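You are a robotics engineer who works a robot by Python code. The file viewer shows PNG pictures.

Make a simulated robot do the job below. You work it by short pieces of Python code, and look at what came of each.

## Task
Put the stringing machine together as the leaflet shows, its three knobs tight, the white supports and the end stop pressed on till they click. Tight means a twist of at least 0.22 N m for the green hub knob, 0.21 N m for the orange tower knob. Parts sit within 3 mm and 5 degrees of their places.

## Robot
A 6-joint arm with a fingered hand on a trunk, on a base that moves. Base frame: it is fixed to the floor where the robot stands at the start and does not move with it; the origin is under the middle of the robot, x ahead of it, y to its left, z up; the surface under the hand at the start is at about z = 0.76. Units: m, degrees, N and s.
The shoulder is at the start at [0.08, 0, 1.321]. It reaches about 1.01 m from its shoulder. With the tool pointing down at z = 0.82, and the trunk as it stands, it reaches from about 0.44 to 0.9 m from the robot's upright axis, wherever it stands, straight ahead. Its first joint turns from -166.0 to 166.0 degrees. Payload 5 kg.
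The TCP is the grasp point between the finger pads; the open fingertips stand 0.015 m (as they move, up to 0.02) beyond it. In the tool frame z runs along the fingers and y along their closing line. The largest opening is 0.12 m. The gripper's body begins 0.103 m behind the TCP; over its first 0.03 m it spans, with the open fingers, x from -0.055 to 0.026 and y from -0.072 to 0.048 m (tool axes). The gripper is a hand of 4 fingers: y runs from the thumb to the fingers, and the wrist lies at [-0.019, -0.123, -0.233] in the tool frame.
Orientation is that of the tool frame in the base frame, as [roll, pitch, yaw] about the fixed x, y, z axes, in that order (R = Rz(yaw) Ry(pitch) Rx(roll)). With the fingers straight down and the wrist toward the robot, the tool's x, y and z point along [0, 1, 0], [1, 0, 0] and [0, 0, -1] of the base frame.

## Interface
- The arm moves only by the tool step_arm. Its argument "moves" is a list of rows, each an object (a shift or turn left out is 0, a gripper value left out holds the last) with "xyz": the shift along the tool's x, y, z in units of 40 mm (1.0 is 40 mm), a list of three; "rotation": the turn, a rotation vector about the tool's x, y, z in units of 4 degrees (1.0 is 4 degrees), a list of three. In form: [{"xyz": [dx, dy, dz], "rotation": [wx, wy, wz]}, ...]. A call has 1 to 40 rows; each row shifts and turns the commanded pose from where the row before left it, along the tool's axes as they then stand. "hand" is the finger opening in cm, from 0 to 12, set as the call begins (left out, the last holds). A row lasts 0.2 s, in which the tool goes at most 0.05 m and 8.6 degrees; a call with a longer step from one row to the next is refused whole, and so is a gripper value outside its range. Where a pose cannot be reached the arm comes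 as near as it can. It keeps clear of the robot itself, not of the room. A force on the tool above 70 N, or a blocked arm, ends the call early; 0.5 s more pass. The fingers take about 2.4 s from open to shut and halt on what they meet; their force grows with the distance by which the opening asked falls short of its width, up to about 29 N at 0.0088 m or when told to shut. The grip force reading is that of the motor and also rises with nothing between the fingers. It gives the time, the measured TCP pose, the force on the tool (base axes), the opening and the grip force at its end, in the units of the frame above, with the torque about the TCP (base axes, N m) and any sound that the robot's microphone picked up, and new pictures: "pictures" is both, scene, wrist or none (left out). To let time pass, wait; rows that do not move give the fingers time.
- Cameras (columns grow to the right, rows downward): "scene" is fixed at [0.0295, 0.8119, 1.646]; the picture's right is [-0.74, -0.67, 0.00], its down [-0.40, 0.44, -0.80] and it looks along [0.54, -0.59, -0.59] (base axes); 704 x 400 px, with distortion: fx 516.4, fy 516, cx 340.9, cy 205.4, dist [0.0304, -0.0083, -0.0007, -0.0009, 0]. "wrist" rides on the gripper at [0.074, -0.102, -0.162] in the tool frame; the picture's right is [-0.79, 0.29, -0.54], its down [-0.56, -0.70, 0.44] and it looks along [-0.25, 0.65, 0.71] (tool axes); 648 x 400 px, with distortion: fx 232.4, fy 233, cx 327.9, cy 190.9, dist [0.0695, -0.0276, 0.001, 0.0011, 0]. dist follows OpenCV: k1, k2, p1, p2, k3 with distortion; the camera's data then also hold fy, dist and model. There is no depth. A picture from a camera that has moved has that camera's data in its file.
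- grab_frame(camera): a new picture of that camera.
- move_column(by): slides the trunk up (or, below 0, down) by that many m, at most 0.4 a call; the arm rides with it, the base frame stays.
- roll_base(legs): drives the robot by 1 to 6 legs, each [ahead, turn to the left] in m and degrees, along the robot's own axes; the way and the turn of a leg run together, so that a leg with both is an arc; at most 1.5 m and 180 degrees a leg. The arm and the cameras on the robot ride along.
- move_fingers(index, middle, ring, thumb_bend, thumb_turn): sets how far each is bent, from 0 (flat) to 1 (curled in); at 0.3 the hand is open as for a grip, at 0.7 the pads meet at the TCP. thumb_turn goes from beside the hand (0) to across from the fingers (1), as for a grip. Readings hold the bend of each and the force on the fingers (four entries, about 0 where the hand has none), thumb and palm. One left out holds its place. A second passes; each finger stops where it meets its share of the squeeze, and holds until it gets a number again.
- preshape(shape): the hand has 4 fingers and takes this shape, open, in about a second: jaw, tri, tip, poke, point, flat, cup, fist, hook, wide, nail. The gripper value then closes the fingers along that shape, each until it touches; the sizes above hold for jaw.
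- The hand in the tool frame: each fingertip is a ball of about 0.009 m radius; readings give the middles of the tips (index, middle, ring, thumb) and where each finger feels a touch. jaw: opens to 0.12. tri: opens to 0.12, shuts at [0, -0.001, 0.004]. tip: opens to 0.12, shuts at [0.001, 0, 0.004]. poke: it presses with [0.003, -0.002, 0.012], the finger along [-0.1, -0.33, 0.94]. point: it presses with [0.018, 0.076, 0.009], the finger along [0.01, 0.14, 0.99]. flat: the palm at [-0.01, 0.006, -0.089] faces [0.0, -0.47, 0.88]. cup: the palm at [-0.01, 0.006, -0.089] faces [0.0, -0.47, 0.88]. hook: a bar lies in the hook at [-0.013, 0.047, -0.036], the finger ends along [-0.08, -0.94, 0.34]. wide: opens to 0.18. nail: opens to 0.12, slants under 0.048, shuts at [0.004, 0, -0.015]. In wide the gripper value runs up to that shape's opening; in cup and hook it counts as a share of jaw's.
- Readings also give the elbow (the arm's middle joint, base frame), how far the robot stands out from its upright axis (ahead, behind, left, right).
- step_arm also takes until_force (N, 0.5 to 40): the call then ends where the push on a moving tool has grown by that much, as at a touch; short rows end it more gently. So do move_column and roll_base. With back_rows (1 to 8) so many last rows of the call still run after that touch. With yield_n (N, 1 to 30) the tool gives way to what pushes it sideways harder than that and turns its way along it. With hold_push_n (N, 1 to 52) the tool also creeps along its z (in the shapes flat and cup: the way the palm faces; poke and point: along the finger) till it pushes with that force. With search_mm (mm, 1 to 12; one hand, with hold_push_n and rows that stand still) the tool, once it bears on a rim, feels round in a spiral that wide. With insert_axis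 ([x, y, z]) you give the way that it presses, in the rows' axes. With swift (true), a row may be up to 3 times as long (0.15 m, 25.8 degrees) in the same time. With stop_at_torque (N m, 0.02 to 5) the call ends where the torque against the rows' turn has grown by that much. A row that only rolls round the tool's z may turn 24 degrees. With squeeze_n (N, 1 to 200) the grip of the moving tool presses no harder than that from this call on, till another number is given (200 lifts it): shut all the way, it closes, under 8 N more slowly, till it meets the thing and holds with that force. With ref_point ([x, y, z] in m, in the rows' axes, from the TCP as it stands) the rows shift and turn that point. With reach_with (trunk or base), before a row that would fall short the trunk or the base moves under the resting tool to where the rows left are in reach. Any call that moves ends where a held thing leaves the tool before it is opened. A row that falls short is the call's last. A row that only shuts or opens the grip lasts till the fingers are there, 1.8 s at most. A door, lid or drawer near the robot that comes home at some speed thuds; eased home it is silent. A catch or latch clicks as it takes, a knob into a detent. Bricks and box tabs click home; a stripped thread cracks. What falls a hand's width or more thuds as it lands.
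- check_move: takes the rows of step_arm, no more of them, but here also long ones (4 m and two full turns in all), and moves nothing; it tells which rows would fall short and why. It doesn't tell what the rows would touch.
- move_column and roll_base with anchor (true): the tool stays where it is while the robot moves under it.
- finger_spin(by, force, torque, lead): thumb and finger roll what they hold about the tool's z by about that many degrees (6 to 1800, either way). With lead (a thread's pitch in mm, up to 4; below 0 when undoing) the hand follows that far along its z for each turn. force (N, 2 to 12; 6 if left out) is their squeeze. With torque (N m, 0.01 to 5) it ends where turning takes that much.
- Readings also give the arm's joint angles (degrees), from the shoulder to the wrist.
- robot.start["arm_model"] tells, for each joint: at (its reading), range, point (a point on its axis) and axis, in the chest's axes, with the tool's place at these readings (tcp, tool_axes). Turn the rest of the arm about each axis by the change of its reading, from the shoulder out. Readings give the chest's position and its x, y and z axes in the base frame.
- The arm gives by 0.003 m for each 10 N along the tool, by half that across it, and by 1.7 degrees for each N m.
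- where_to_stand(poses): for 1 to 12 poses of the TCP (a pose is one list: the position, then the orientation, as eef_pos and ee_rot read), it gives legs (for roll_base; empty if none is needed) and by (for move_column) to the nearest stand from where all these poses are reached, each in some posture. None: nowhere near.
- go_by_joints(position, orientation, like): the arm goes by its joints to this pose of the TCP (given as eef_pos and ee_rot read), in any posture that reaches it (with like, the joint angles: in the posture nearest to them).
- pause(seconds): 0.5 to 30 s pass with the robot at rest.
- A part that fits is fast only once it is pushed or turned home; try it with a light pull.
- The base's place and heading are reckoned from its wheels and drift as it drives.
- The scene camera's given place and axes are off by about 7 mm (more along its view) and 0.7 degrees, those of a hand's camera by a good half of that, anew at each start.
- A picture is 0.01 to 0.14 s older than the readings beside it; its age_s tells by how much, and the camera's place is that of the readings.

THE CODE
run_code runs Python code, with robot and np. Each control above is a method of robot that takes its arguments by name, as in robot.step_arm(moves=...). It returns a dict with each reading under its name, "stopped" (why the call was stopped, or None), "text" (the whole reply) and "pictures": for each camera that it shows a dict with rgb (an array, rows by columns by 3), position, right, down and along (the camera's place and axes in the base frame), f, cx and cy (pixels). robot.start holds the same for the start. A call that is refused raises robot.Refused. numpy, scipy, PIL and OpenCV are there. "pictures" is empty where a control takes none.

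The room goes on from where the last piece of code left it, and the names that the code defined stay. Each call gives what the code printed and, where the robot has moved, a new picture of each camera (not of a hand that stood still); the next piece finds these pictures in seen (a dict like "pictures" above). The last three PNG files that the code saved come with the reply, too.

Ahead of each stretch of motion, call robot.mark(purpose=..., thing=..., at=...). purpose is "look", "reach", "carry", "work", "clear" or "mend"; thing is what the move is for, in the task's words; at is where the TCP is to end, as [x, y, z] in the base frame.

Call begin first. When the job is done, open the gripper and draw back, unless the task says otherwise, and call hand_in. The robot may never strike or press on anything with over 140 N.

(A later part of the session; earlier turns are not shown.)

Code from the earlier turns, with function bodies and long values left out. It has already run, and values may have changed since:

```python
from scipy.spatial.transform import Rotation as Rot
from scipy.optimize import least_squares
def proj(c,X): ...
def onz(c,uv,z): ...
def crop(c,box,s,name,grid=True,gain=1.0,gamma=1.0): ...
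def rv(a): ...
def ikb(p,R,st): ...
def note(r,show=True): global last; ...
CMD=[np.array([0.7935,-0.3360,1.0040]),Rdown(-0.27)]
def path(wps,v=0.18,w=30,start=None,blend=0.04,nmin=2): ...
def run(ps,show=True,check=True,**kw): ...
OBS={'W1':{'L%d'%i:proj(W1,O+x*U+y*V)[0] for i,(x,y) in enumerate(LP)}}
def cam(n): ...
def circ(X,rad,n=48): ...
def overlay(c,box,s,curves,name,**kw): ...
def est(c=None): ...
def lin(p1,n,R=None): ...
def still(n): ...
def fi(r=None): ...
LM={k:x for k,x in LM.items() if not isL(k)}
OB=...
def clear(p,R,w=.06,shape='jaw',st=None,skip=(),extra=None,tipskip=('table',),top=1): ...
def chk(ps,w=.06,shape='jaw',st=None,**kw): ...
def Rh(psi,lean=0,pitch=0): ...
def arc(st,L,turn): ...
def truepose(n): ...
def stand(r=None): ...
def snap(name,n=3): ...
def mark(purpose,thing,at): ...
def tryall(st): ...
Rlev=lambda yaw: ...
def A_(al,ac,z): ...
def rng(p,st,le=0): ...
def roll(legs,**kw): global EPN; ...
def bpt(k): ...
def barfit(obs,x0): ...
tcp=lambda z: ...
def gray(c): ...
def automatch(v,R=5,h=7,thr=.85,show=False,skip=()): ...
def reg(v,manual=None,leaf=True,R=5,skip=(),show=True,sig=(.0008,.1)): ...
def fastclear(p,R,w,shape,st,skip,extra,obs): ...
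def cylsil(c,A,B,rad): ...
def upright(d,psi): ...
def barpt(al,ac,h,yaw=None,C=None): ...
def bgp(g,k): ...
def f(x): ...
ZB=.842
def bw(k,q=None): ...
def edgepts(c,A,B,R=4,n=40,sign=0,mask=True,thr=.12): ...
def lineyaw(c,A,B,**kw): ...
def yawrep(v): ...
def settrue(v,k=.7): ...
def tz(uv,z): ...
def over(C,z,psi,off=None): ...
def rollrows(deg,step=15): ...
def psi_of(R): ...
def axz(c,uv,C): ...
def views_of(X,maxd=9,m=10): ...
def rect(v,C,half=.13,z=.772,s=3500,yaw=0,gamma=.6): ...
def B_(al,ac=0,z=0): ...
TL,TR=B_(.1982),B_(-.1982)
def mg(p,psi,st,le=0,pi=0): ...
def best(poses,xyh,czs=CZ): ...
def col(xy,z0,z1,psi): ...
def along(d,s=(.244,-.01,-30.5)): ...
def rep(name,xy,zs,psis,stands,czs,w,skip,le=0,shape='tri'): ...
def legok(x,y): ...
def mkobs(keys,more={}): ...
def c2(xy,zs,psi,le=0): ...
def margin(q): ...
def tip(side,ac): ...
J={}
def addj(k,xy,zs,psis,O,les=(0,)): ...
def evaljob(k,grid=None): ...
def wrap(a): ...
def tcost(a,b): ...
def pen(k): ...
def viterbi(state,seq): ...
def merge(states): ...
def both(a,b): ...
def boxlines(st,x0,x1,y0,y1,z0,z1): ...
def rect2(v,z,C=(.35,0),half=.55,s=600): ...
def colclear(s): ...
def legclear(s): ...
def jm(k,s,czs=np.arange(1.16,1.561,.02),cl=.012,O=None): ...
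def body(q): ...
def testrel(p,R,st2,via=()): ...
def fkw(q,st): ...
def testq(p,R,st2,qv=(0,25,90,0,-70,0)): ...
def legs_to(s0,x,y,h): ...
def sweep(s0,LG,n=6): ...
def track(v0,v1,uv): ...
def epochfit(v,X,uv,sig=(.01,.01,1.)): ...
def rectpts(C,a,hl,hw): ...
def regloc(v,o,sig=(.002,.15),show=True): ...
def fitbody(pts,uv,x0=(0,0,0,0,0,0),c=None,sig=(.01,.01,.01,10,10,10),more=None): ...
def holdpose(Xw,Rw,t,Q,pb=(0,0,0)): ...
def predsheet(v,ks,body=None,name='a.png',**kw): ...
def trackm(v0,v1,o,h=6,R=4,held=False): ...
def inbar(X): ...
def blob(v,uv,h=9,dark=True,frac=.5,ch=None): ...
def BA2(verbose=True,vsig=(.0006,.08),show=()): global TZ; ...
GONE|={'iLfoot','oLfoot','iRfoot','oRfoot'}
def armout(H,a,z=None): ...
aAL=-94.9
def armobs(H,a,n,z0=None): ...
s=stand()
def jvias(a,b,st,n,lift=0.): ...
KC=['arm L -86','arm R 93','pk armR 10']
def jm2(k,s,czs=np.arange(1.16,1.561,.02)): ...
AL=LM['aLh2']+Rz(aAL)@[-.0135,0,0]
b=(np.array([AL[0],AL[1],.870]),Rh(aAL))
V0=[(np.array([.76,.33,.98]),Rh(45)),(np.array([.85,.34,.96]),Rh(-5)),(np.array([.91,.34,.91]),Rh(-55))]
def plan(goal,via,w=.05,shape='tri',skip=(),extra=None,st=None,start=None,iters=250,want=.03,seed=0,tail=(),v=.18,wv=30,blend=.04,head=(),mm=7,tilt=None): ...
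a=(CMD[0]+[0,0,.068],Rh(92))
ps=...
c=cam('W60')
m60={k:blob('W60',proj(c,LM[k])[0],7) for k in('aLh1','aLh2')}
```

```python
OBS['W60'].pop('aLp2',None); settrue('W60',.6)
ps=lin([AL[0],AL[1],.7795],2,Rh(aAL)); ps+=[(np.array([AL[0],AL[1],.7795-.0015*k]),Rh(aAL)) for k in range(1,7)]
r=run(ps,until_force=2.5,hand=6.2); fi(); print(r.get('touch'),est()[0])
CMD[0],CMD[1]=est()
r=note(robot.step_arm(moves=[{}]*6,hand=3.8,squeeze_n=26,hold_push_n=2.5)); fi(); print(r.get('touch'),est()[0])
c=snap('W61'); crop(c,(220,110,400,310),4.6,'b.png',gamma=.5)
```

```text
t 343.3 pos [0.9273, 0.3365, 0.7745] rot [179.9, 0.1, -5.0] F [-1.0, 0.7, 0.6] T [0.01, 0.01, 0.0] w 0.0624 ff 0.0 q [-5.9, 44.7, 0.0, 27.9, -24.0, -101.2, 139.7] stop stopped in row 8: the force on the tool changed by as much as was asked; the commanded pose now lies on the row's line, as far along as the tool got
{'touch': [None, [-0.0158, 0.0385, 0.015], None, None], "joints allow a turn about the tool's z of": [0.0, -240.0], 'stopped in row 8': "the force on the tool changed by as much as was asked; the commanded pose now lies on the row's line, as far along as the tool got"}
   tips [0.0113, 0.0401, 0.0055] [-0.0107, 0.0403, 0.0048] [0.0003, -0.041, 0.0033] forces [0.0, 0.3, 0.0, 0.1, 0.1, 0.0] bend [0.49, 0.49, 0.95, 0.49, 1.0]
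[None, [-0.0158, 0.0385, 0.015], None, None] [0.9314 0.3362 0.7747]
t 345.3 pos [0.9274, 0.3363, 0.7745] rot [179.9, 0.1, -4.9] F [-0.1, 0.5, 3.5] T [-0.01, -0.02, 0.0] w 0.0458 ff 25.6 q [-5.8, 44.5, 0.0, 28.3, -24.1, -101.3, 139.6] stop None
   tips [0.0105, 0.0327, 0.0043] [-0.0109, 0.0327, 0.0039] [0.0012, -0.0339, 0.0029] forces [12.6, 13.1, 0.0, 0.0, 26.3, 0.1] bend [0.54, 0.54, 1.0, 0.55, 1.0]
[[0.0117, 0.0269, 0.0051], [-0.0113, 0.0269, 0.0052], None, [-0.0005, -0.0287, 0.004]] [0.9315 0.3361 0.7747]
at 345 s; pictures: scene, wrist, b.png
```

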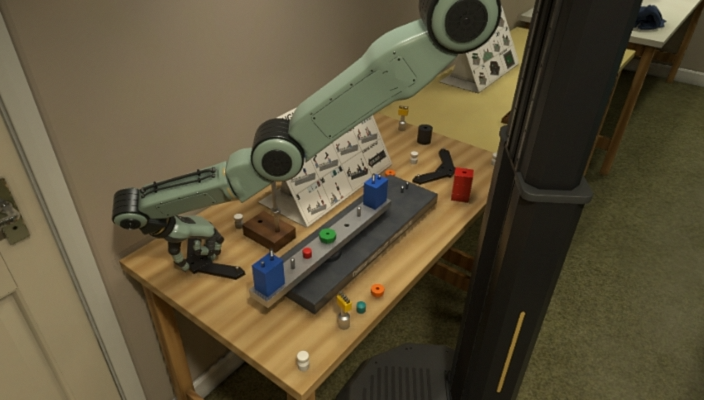

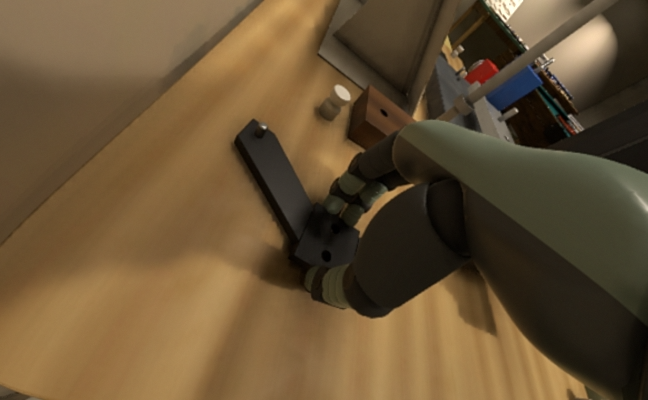

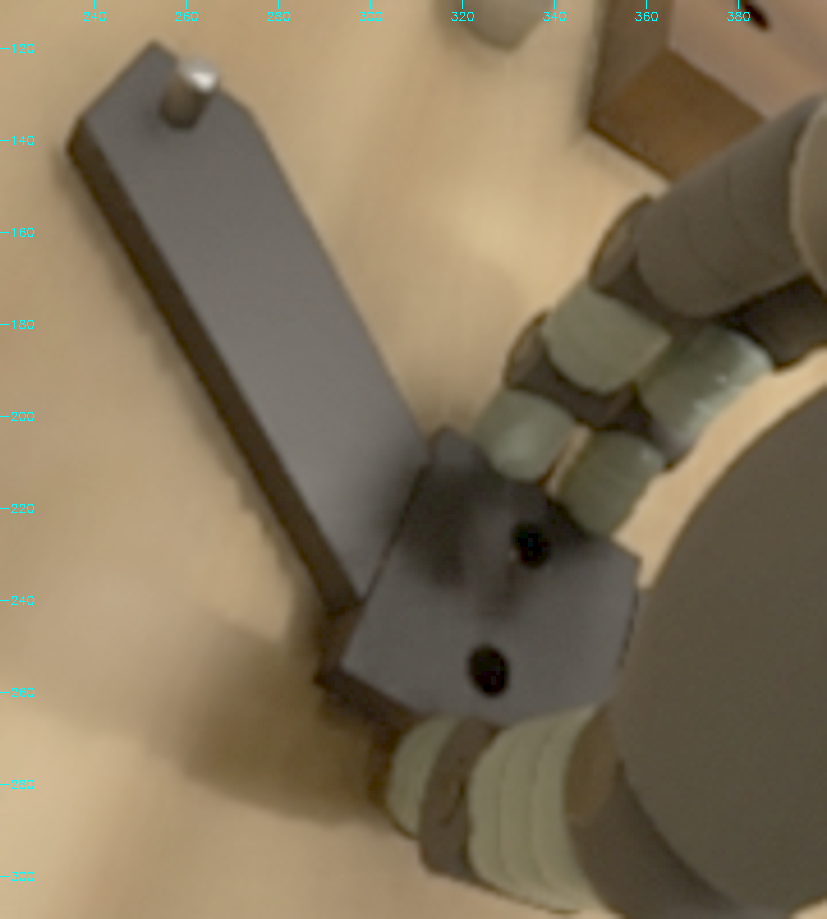

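```python
GONE|={'aLh1','aLh2','aLp1','aLp2'}; [OB.pop(k,None) for k in('armL0','armL1','armL2')]
mark('carry','black V arm',[TL[0],TL[1],.927])
r=note(robot.move_column(by=.02)); fi(); print(r.get('touch'))
c=snap('W62'); crop(c,(220,110,400,310),4.6,'b.png',gamma=.5)
# body frame = tool-like: y toward the opening, z down, x left; origin block centre on the top face
AP={'hi':(0,.0135,0),'ho':(0,-.0135,0),'pin':(.1001,.0518,-.0117),'c1':(.026,.0265,0),'c2':(.026,-.0265,0),'c3':(-.026,.0265,0),'t1':(.1115,.064,0),'t2':(.1115,.039,0)}
a61={'hi':blob('W61',(334.5,228),7),'ho':blob('W61',(325.3,255),8),'pin':(262.3,125.8),'c1':(316,201.6),'c2':(293,254.3),'c3':(358.3,231),'t1':(252.5,118),'t2':(236.5,135.2)}
fitbody([AP[k] for k in a61],list(a61.values()))
a62=trackm('W61','W62',a61,held=True,h=5); print({k:(v-a61[k]).round(1).tolist() for k,v in a62.items()})
t,Q=fitbody([AP[k] for k in a62],list(a62.values()))
```

```text
t 346.3 pos [0.9264, 0.3361, 0.7937] rot [180.0, 0.2, -5.0] F [0.8, 0.6, -3.4] T [0.06, 0.0, 0.04] w 0.0451 ff 23.9 q [-5.8, 44.5, 0.0, 27.9, -24.0, -100.9, 139.7] stop None
   tips [0.0105, 0.0327, 0.0043] [-0.0109, 0.0327, 0.0039] [0.0012, -0.0339, 0.0029] forces [11.3, 11.6, 0.1, 0.1, 22.9, 0.0] bend [0.54, 0.54, 1.0, 0.55, 1.0]
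[[0.0108, 0.0271, 0.0053], [-0.012, 0.0267, 0.0054], None, [0.0005, -0.0266, 0.0029]]
t mm [-0.2  0.2  4.3] +- [0.3 0.4 0.6] rot [-1.2  1.  -0.9] +- [0.6 0.3 0.3] res [[-1.9, 0.9], [-0.0, -0.2], [-0.7, 0.1], [-0.0, -0.2], [0.6, 0.3], [1.2, -0.5], [-0.2, 0.3], [1.0, -0.7]]
{'hi': [-0.8, 0.0], 'ho': [0.2, 0.0], 'pin': [0.0, 0.3], 'c1': [0.0, 0.8], 'c2': [0.5, -0.5], 'c3': [-0.2, 0.2], 't1': [-0.2, 0.2], 't2': [0.2, -0.2]}
t mm [-0.1  0.1  4.1] +- [0.2 0.4 0.6] rot [ 0.2  1.4 -0.8] +- [0.6 0.3 0.2] res [[-1.3, 1.0], [-0.1, -0.3], [-0.6, -0.0], [-0.2, -0.8], [0.5, 0.5], [0.9, -0.4], [-0.1, 0.4], [0.8, -0.6]]
at 346 s; pictures: scene, wrist, b.png
```

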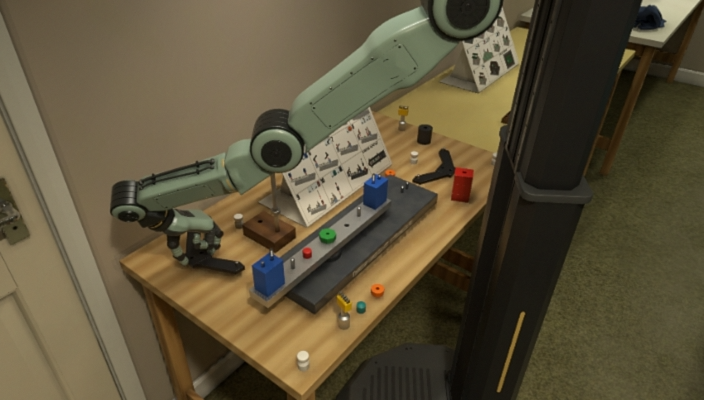

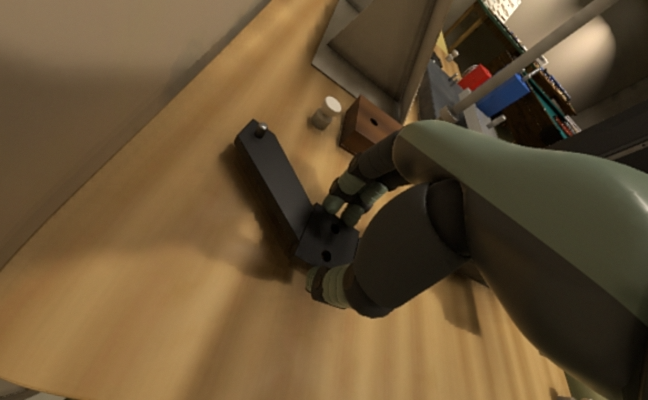

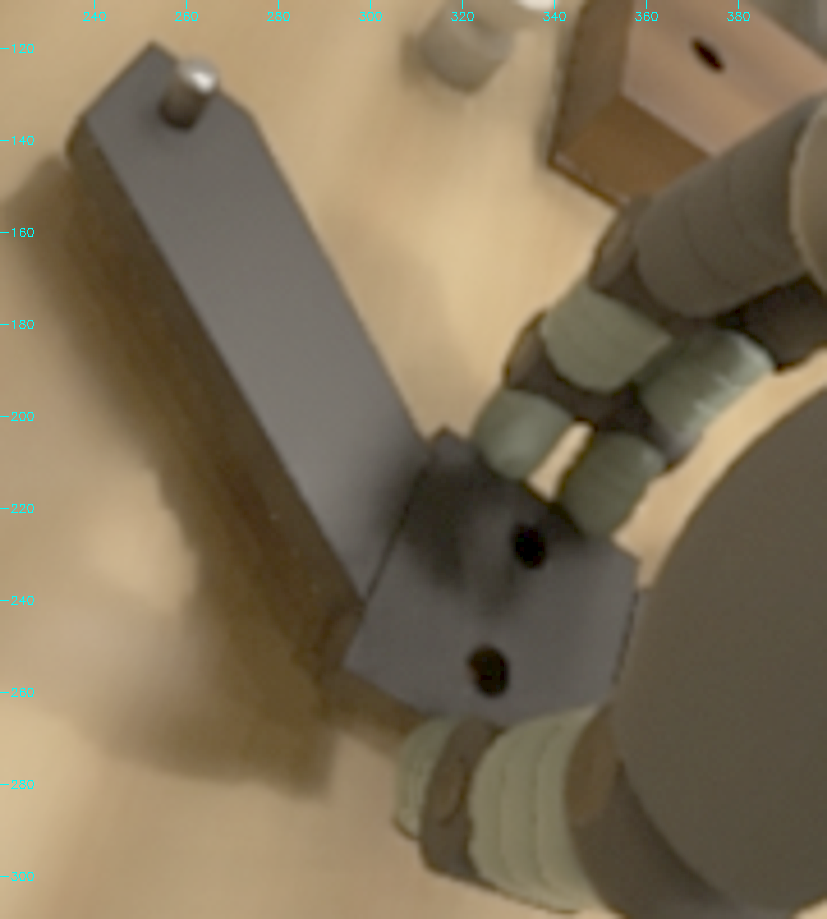

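```python
r=note(robot.move_column(by=round(1.556-stand()[3],3))); fi(); print(r.get('touch'),stand())
c=snap('W63'); a63=trackm('W62','W63',a62,held=True,h=5); print({k:(v-a62[k]).round(1).tolist() for k,v in a63.items()})
crop(c,(220,110,400,310),4.6,'b.png',gamma=.5)
CMD[0],CMD[1]=est(); print(CMD[0])
AX_=np.array([[x*sg,y,.009,.017] for sg in(1,-1) for x,y in((.013,-.012),(.013,.012),(.04,.012),(.06,.026),(.08,.039),(.1,.052))])
s=stand()
def legs2(s0,x,y,h,split=.35):
    "two arcs"
    def f(v): e=arc(arc(s0,v[0],v[1]),v[2],h-s0[2]-v[1]); return np.r_[e[0]-x,e[1]-y,(v[0]-split*(v[0]+v[2]))]
    v=least_squares(f,[-.1,-30,-.2]).x; return [[float(v[0]),float(v[1])],[float(v[2]),float(h-s0[2]-v[1])]]
for C_ in((.08,.05,0),(.08,.07,-15),(.085,.09,-30),(.08,.0,30)):
    LG=legs2(s,*C_); SW=sweep(s,LG); print(C_,np.round(LG,3).tolist(),round(min(legclear(x) for x in SW),3),round(min(colclear(x) for x in SW),3),[jm2(k,C_) for k in KC])
    for p,psi in(([.76,.34,.985],-45),([.78,.33,.98],-30),([.76,.34,.98],-60)):
        r=[clear(p,Rh(psi),.05,'tri',x,extra=AX_) for x in SW]; print('   ',p,psi,min(x[0] for x in r),[round(x[1]) for x in r])
```

```text
t 348.4 pos [0.9273, 0.3371, 0.9184] rot [180.0, 0.1, -5.0] F [0.0, -0.1, -2.4] T [0.04, 0.02, -0.01] w 0.0451 ff 23.7 q [-5.8, 44.4, 0.0, 28.4, -24.0, -101.2, 139.6] stop None
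   tips [0.0105, 0.0327, 0.0043] [-0.0109, 0.0327, 0.0039] [0.0012, -0.0339, 0.0029] forces [11.3, 11.5, 0.0, 0.0, 22.9, 0.0] bend [0.54, 0.54, 1.0, 0.55, 1.0]
[[0.0113, 0.0271, 0.0054], [-0.0103, 0.0272, 0.005], None, [-0.0001, -0.0275, 0.0032]] (0.4058904828328373, -0.017467131286230064, 37.614782149716085, 1.5535)
{'hi': [-0.2, 0.2], 'ho': [1.0, -1.0], 'pin': [0.0, 0.0], 'c1': [0.0, 0.8], 'c3': [0.0, 0.0], 't1': [0.0, 0.2], 't2': [0.0, 0.2]}
[0.9304 0.338  0.9187]
(0.08, 0.05, 0) [[-0.122, -73.671], [-0.227, 36.056]] 0.083 0.069 [(10, 1.56), (13, 1.56), (30, 1.22)]
    [0.76, 0.34, 0.985] -45 (0.055, 'biL', 'held') [0, 1, 2, 4, 6, 9, 11, 13, 15, 18, 21, 25, 30]
    [0.78, 0.33, 0.98] -30 (0.074, 'twL', 'held') [11, 11, 12, 14, 16, 18, 20, 22, 25, 28, 31, 35, 39]
    [0.76, 0.34, 0.98] -60 (0.039, 'biL', 'held') [-6, -5, -4, -2, 1, 4, 7, 8, 10, 13, 17, 21, 23]
(0.08, 0.07, -15) [[-0.124, -70.235], [-0.23, 17.62]] 0.086 0.069 [(11, 1.56), (14, 1.56), (30, 1.22)]
    [0.76, 0.34, 0.985] -45 (0.055, 'biL', 'held') [0, 1, 2, 4, 6, 9, 11, 13, 16, 19, 22, 26, 30]
    [0.78, 0.33, 0.98] -30 (0.074, 'twL', 'held') [11, 11, 12, 14, 16, 18, 20, 23, 25, 28, 32, 35, 39]
    [0.76, 0.34, 0.98] -60 (0.039, 'biL', 'held') [-6, -5, -4, -2, 1, 4, 7, 9, 11, 14, 18, 22, 21]
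(0.085, 0.09, -30) [[-0.126, -67.135], [-0.233, -0.48]] 0.086 0.069 [(12, 1.56), (14, 1.56), (30, 1.22)]
    [0.76, 0.34, 0.985] -45 (0.055, 'biL', 'held') [0, 1, 2, 4, 6, 9, 11, 14, 17, 20, 23, 27, 31]
    [0.78, 0.33, 0.98] -30 (0.074, 'twL', 'held') [11, 11, 12, 14, 16, 18, 20, 23, 26, 29, 32, 36, 40]
    [0.76, 0.34, 0.98] -60 (0.039, 'biL', 'held') [-6, -5, -4, -2, 1, 4, 7, 9, 12, 15, 19, 23, 20]
(0.08, 0.0, 30) [[-0.122, -76.391], [-0.227, 68.776]] 0.083 0.069 [(10, 1.54), (15, 1.56), (30, 1.22)]
    [0.76, 0.34, 0.985] -45 (0.055, 'biL', 'held') [0, 1, 2, 4, 6, 9, 12, 13, 15, 18, 22, 26, 32]
    [0.78, 0.33, 0.98] -30 (0.074, 'twL', 'held') [11, 11, 12, 14, 16, 18, 18, 22, 24, 27, 31, 35, 40]
    [0.76, 0.34, 0.98] -60 (0.039, 'biL', 'held') [-6, -5, -4, -2, 1, 4, 7, 8, 9, 12, 17, 22, 11]
at 348 s; pictures: scene, wrist, b.png
```

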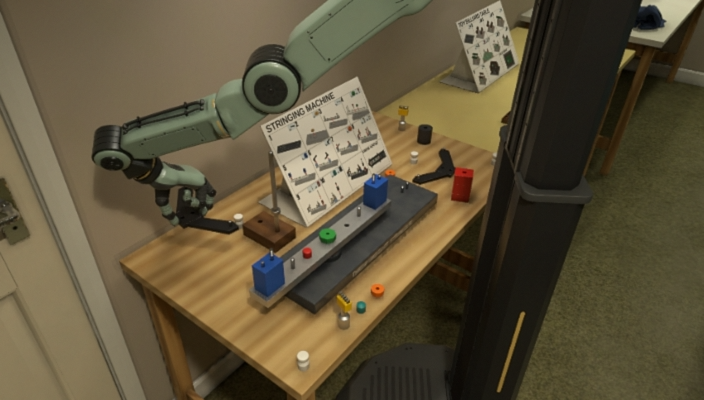

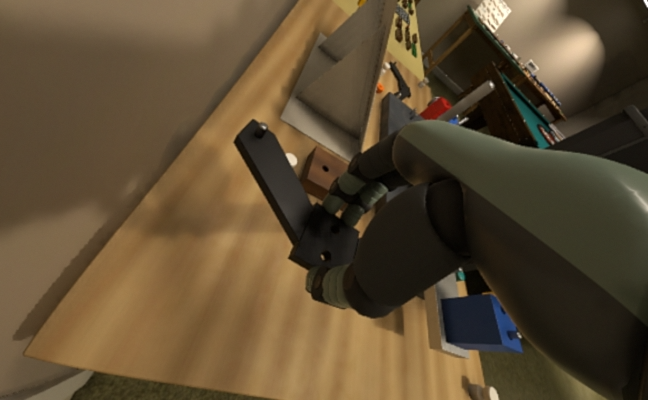

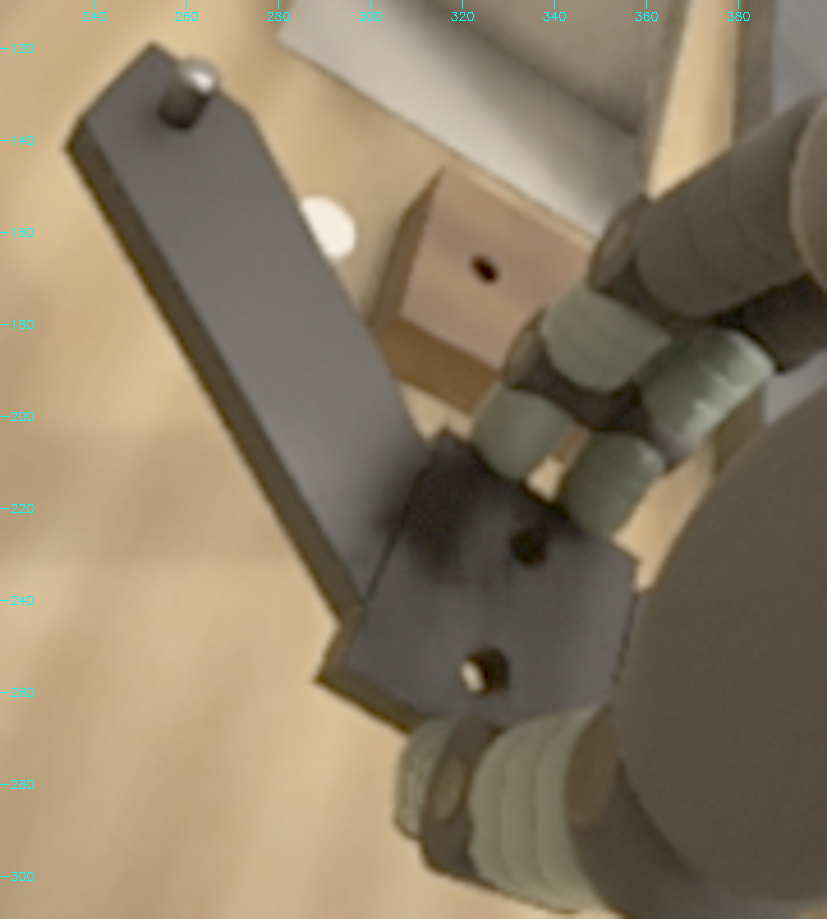

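```python
LG=legs2(s,.085,.09,-30); SW=sweep(s,LG,4); res=[]
for x in(.78,.80,.82,.84,.86,.88):
    for y in(.30,.33,.36):
        for z in(.88,.90,.92,.94,.96,.98):
            for psi in(-80,-70,-60,-50,-40):
                m=min(mg([x,y,z],psi,st_) for st_ in (SW[0],SW[2],SW[-1]))
                if m>=5:
                    c_=clear([x,y,z],Rh(psi),.05,'tri',SW[0],extra=AX_)[0]
                    if c_[0]>.02: res.append((psi,round(m),x,y,z,c_))
res.sort(key=lambda r:(r[0],-r[1])); print(*res[:14],sep='\n')
```

```text
(-50, 9, 0.78, 0.3, 0.92, (0.05, 'lock', 'held'))
(-50, 8, 0.8, 0.3, 0.94, (0.071, 'twL', 'held'))
(-50, 6, 0.78, 0.3, 0.94, (0.052, 'twL', 'held'))
(-50, 5, 0.78, 0.33, 0.94, (0.045, 'twL', 'held'))
(-40, 17, 0.78, 0.3, 0.9, (0.042, 'twL', 'thumb'))
(-40, 16, 0.8, 0.3, 0.92, (0.062, 'rod', 'held'))
(-40, 14, 0.78, 0.3, 0.92, (0.049, 'twL', 'thumb'))
(-40, 13, 0.78, 0.33, 0.92, (0.05, 'twL', 'thumb'))
(-40, 13, 0.8, 0.3, 0.94, (0.062, 'rod', 'held'))
(-40, 12, 0.8, 0.33, 0.94, (0.072, 'twL', 'held'))
(-40, 12, 0.82, 0.3, 0.94, (0.046, 'rod', 'held'))
(-40, 12, 0.82, 0.3, 0.96, (0.046, 'rod', 'held'))
(-40, 11, 0.78, 0.3, 0.94, (0.052, 'twL', 'held'))
(-40, 11, 0.78, 0.33, 0.94, (0.053, 'twL', 'held'))
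at 348 s; pictures: none, as the robot has not moved
```

```python
Hp=(np.array([.805,.308,.935]),Rh(-47))
ps=path([(np.array([.895,.33,.92]),Rh(-72)),Hp],v=.12,w=28); chk(ps,.05,'tri',extra=AX_); print([round(margin(ikb(p,R,s))) for p,R in ps])
print([round(mg(Hp[0],-47,x)) for x in SW])
r=run(ps); fi()
c=snap('W64'); a64=trackm('W63','W64',{k:a62[k] for k in a62},held=True,h=4); print({k:(v-a62[k]).round(1).tolist() for k,v in a64.items()}); reg('W64')
crop(c,(0,0,648,400),2,'a.png'); crop(c,(220,110,400,310),4.6,'b.png',gamma=.5)
```

```text
rows 12 min joint margin 8 at 6 [(0.074, 'rod', 'held', 8), (0.075, 'twL', 'held', 11), (0.076, 'wall', 'cam', 0), (0.083, 'lock', 'held', 11)]
[13, 11, 10, 9, 9, 8, 8, 9, 9, 9, 10, 10]
[10, 11, 13, 17, 21, 25, 31, 25, -99]
t 351.4 pos [0.8023, 0.3077, 0.9357] rot [-179.7, 0.0, 42.7] F [0.5, 0.2, -2.8] T [0.05, 0.02, 0.01] w 0.0451 ff 23.2 q [-18.1, 6.7, 0.0, 92.4, -37.2, -105.0, 95.0] stop None
{'touch': [[0.0107, 0.027, 0.0048], [-0.0115, 0.027, 0.0054], None, [-0.0001, -0.027, 0.0029]], "joints allow a turn about the tool's z of": [20.0, -200.0]}
   meas-cmd mm [ 1.7 -0.1  0.7] deg [ 0.22  0.2  -0.23]
   tips [0.0105, 0.0327, 0.0043] [-0.0109, 0.0327, 0.0039] [0.0012, -0.0339, 0.0029] forces [11.1, 11.5, 0.0, 0.0, 22.6, 0.0] bend [0.54, 0.54, 1.0, 0.55, 1.0]
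{'ho': [-0.5, 0.2], 'pin': [-2.0, 0.5], 'c1': [0.2, 0.8], 'c2': [-1.2, 1.0], 'c3': [0.0, 0.2], 't1': [-1.2, 0.5], 't2': [-1.5, 0.8]}
no landmarks
at 351 s; pictures: scene, wrist, a.png, b.png
```

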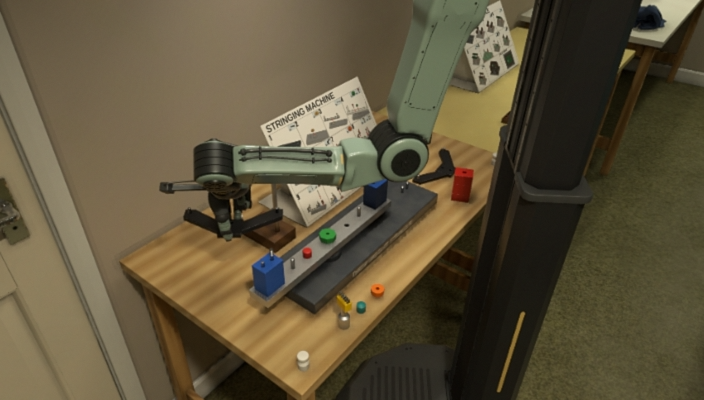

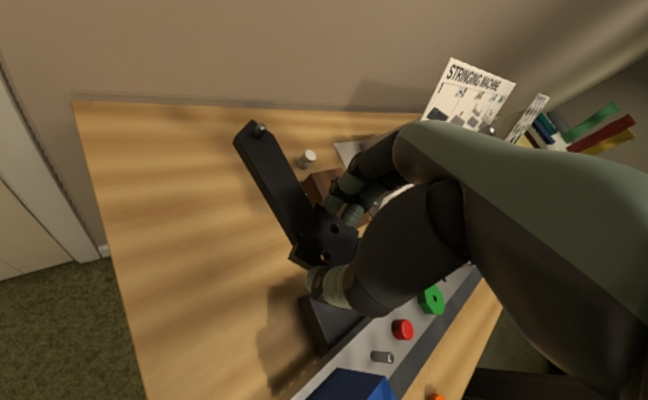

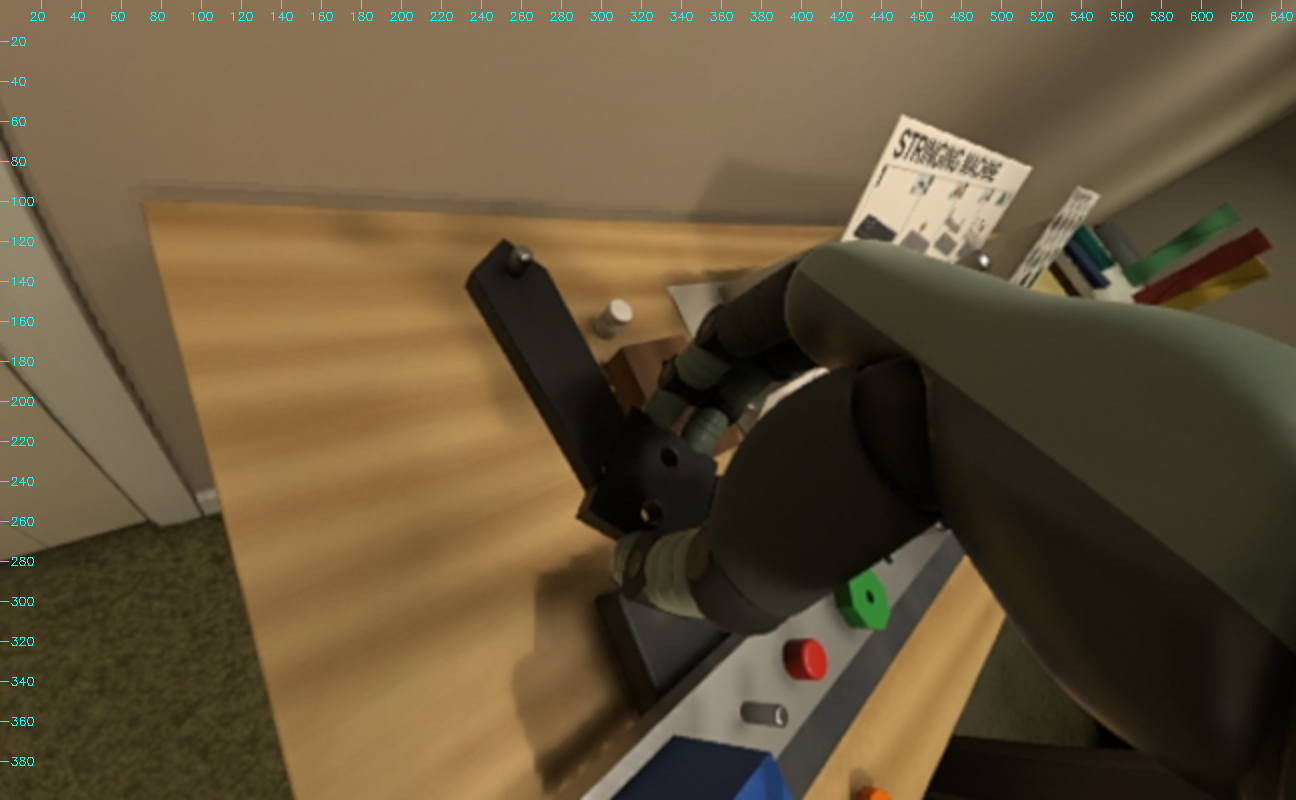

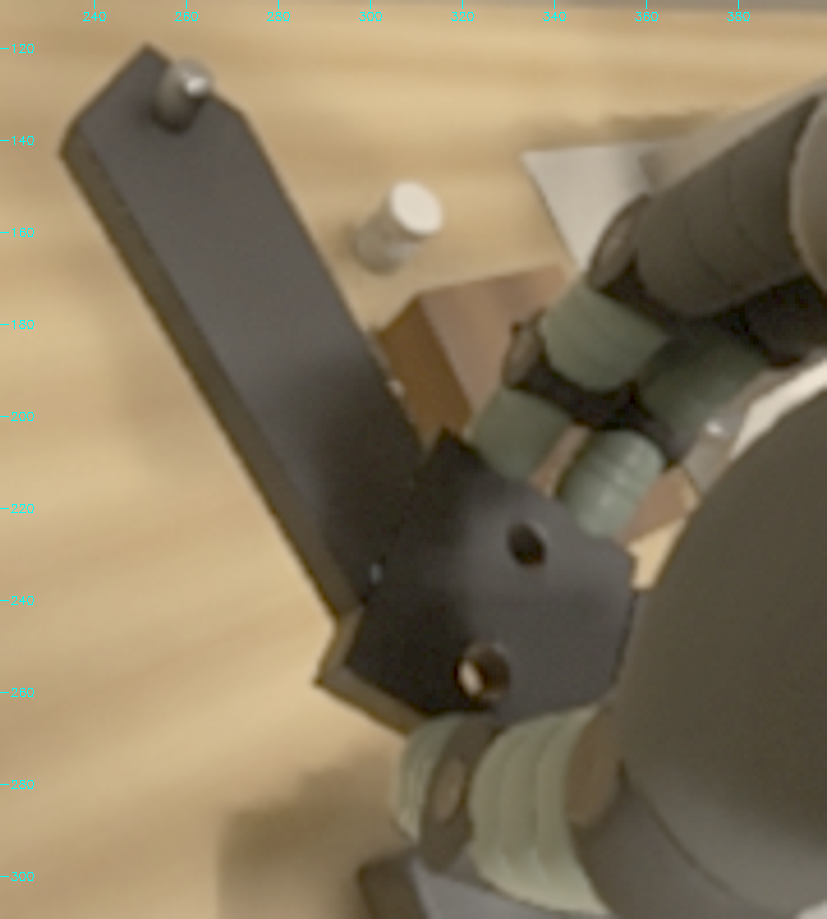

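```python
CMD[0],CMD[1]=est(); res=[]
for x in(.09,.10,.11,.12,.13):
    for y in(.02,.04,.06,.08,.10):
        for h in(-35,-25,-15):
            st_=(x,y,h,1.5535); q=ikb(CMD[0],CMD[1],st_)
            if q is None: continue
            m=[min(margin(ikb(p,R,st_)) for p,R in J[k][0][0]) for k in KC[:2]]
            res.append((round(min(m[0],m[1],q[2]-8),1),x,y,h,round(q[2]),np.round(m,1).tolist()))
res.sort(reverse=True); print(*res[:10],sep='\n')
```

```text
(9.1, 0.09, 0.08, -25, 20, [9.1, 11.7])
(8.9, 0.09, 0.06, -15, 21, [8.9, 10.9])
(8.0, 0.12, 0.06, -35, 23, [8.0, 8.6])
(8.0, 0.1, 0.1, -35, 29, [8.0, 11.3])
(np.float64(8.0), 0.09, 0.1, -35, 16, [9.7, 13.0])
(7.9, 0.11, 0.08, -35, 26, [7.9, 9.7])
(7.7, 0.09, 0.1, -25, 31, [7.7, 12.1])
(7.6, 0.12, 0.04, -25, 24, [7.6, 7.9])
(7.6, 0.12, 0.02, -15, 24, [7.6, 7.6])
(7.4, 0.13, 0.02, -25, 17, [8.3, 7.4])
at 351 s; pictures: none, as the robot has not moved
```

```python
s=stand(); LG=legs2(s,.097,.08,-27); SW=sweep(s,LG,4); print(np.round(LG,3),[round(margin(ikb(CMD[0],CMD[1],x))) for x in SW],min(legclear(x) for x in SW),min(colclear(x) for x in SW))
r=roll(LG,anchor=True); fi(); print(r.get('touch'))
c=snap('W65'); a65=trackm('W64','W65',a64,held=True,h=4); print({k:(v-a64[k]).round(1).tolist() for k,v in a65.items()})
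crop(c,(0,0,648,400),2,'a.png'); crop(c,(220,110,400,310),4.6,'b.png',gamma=.5)
```

```text
[[ -0.12  -67.21 ]
 [ -0.223   2.595]] [10, 11, 13, 16, 20, 24, 29, 29, 11] 0.08595463251983082 0.06899637616676735
t 366.2 pos [0.8079, 0.3052, 0.9362] rot [180.0, -0.2, 42.8] F [0.2, -1.2, -2.8] T [0.05, 0.04, -0.01] w 0.0451 ff 23.1 q [-60.9, 44.1, 0.0, 31.9, -38.4, -72.0, 90.0] stop None
epoch 6 [  0.107   0.088 -29.12    1.553] [0.8117 0.3051 0.9357]
   tips [0.0105, 0.0327, 0.0043] [-0.0109, 0.0327, 0.0039] [0.0006, -0.0336, 0.0042] forces [11.6, 9.6, 0.0, 0.1, 21.2, 0.0] bend [0.54, 0.54, 1.0, 0.55, 1.0]
[[0.0107, 0.0269, 0.0051], [-0.0106, 0.0259, 0.0051], None, [0.0007, -0.0269, 0.0042]]
{'ho': [-1.2, -0.2], 'pin': [2.2, -1.0], 'c1': [-0.2, -0.2], 'c2': [-0.8, -1.0], 'c3': [-0.8, 1.0], 't1': [2.8, -1.0], 't2': [2.2, -1.2]}
at 366 s; pictures: scene, wrist, a.png, b.png
```

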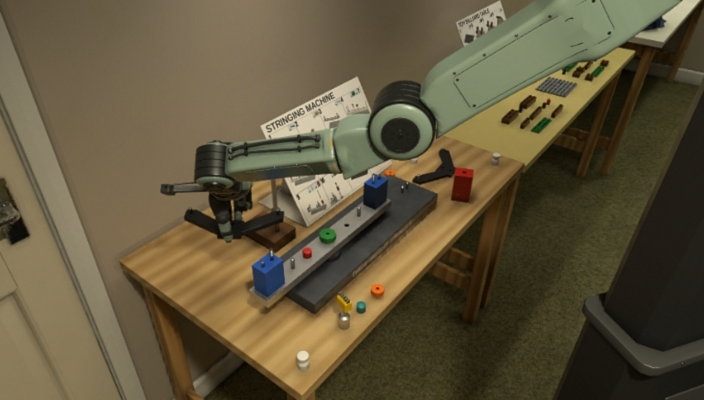

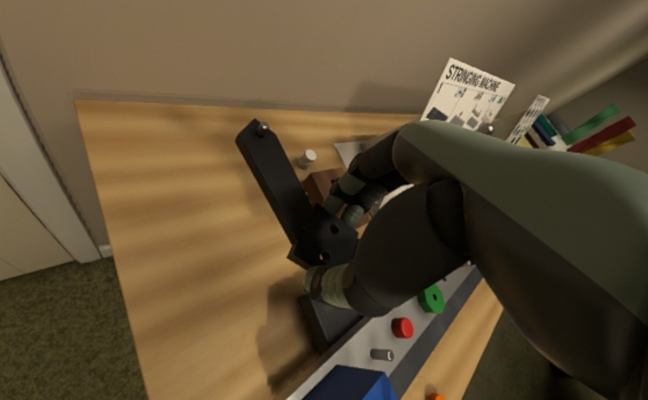

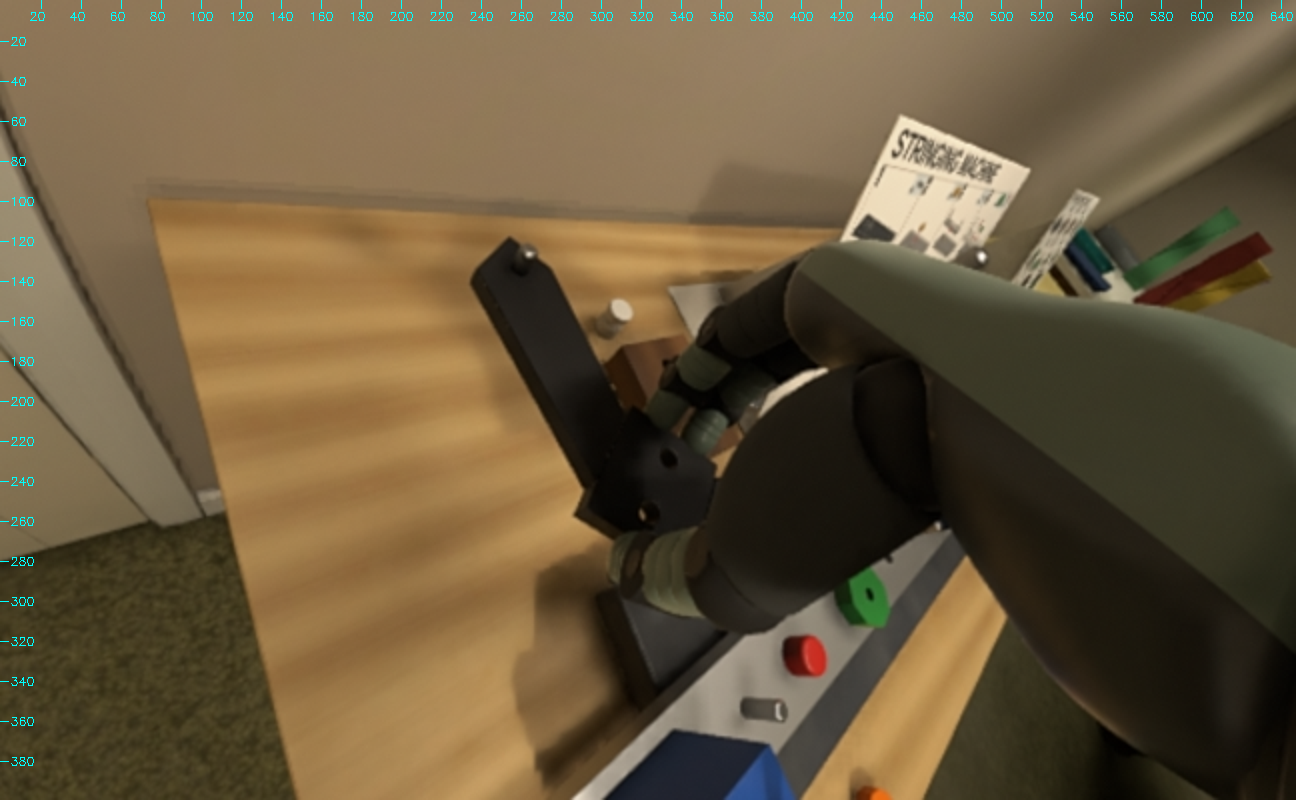

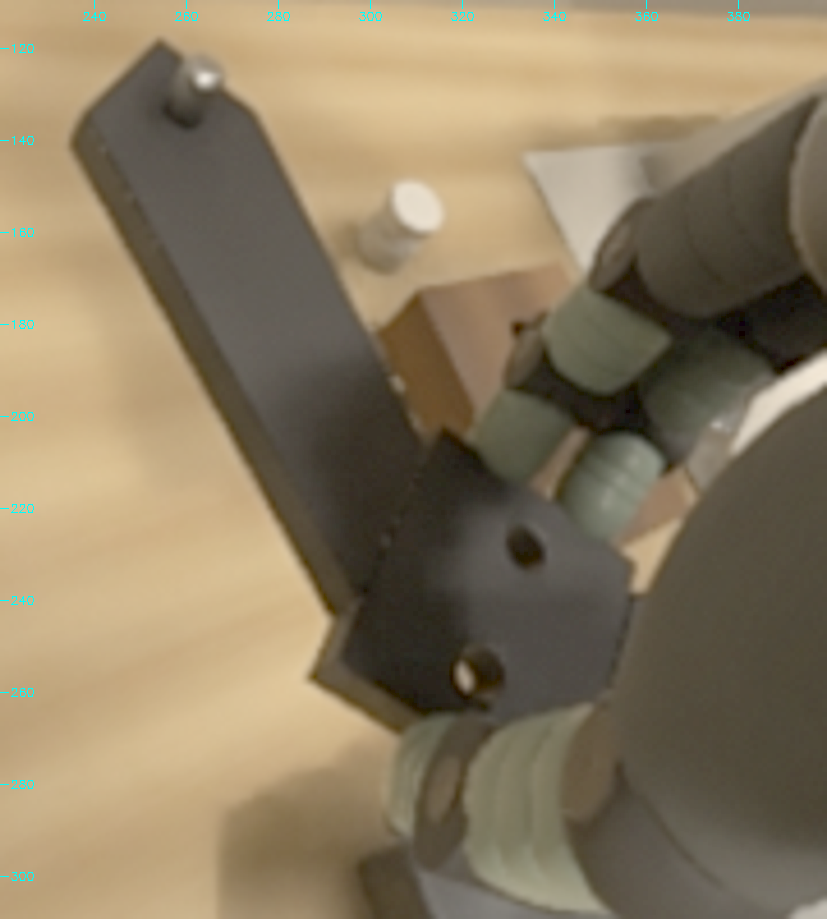

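```python
ks=['wBL','gTop','sLtop','leafTL','leafTR','rodtop']
predsheet('W64',ks,name='a.png',cols=6)
m64={'wBL':blob('W64',(309.8,154.5),9,False,frac=.35),'gTop':blob('W64',(434.5,297.7),4,ch=1),'sLtop':(390.5,357.5),'leafTL':(450.7,57.2),'leafTR':(515.5,83.2)}
regloc('W64',m64,sig=(.001,.1))
c=cam('W64'); X=[LM[k] for k in m64]; uv0=[m64[k] for k in m64]
for uv,z in(((407,328.5),.861),((71.5,100),.76),((333,142.3),.762),((298,298),.797),((384,376),.9115),((337,368),.9115)): X.append(onz(c,uv,z)); uv0.append(uv)
uv0=np.array(uv0,float); uv1=track('W64','W65',uv0); print((uv1-uv0).round(1))
epochfit('W65',np.array(X),uv1); OBS['W65']=dict(zip(m64,uv1)); print(stand(),truepose('W65')[0],est()[0])
```

```text
regloc W64 [ 1.5 -0.1 -0.4] [-0.07 -0.07  0.05] {'wBL': [-0.0, 1.1], 'gTop': [-1.0, 0.3], 'sLtop': [0.1, -0.3], 'leafTL': [0.0, -0.1], 'leafTR': [0.1, -0.2]}
[[ 0.3 -0.2]
 [-0.1 -1.5]
 [-0.3 -2.5]
 [-0.9 -0. ]
 [-0.3  0.9]
 [-0.3 -1.7]
 [ 5.4 15. ]
 [ 0.8  0.4]
 [-0.6 -1.2]
 [ 0.  -3.6]
 [-0.2 -2.9]]
epoch 6 [-0.0018  0.0046 -0.    ] view [-0.   0.   0.6] [ 0.15 -0.1  -0.01] res [ 1.5  1.2  0.3  0.6  0.5  0.3 14.   0.3  1.2  0.4  1.2]
(0.10083319103529245, 0.09301459597940205, -29.19222739106543, 1.5534) [0.8054 0.3098 0.9357] [0.8056 0.3095 0.9357]
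at 366 s; pictures: a.png
```

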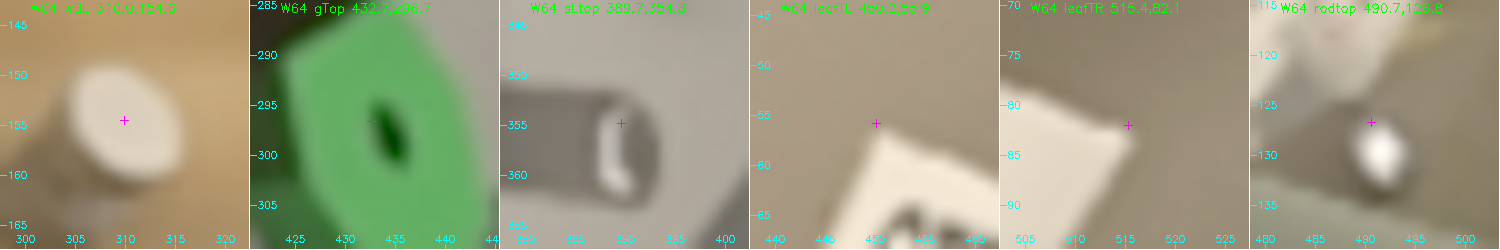

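```python
settrue('W65'); s=stand()
g=(np.array([TL[0],TL[1],.968]),Rh(-86.7))
ps=path([(np.array([.775,.312,.978]),Rh(-55)),(np.array([.71,.318,.976]),Rh(-76)),g],v=.12,w=26,blend=.02); chk(ps,.05,'tri',extra=AX_); print([round(margin(ikb(p,R,s))) for p,R in ps])
r=run(ps); fi(); print(r.get('touch'))
c=snap('W66'); crop(c,(0,0,648,400),2,'a.png'); c=cam('W66'); cur=[rectpts(B_(.1982,0,.9112),93.3,.0265,.02),rectpts(B_(.1982,0,.8418),93.3,.0265,.02)]
for al,h in((.1845,.098),(.2119,.0807)): cur+=cylsil(c,B_(al,0,.9112),B_(al,0,ZB+h),.004)
overlay(c,(230,190,380,330),6.5,cur,'b.png',gamma=.6)
```

```text
rows 11 min joint margin 6 at 10 [(0.005, 'biL', 'held', 9), (0.022, 'boL', 'held', 9), (0.03, 'twL', 'held', 10), (0.08, 'rod', 'held', 0)]
[21, 26, 30, 25, 21, 18, 14, 11, 8, 7, 6]
t 368.7 pos [0.677, 0.3142, 0.9673] rot [-180.0, 0.1, 3.3] F [0.0, 0.0, -3.9] T [0.06, 0.0, -0.02] w 0.045 ff 23.0 q [-68.0, 37.2, 0.0, 50.7, -31.1, -108.6, 120.9] stop None
{'touch': [[0.0115, 0.0261, 0.0043], [-0.0108, 0.0275, 0.005], None, [0.0005, -0.0277, 0.0041]], "joints allow a turn about the tool's z of": [20.0, -240.0]}
   meas-cmd mm [ 0.7 -0.1 -0.7] deg [-0.01  0.1  -0.  ]
   tips [0.0105, 0.0327, 0.0043] [-0.0109, 0.0327, 0.0039] [-0.0001, -0.035, 0.0031] forces [10.5, 10.8, 0.0, 0.0, 21.3, 0.1] bend [0.54, 0.54, 1.0, 0.55, 1.0]
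[[0.0115, 0.0261, 0.0043], [-0.0108, 0.0275, 0.005], None, [0.0005, -0.0277, 0.0041]]
at 369 s; pictures: scene, wrist, a.png, b.png
```

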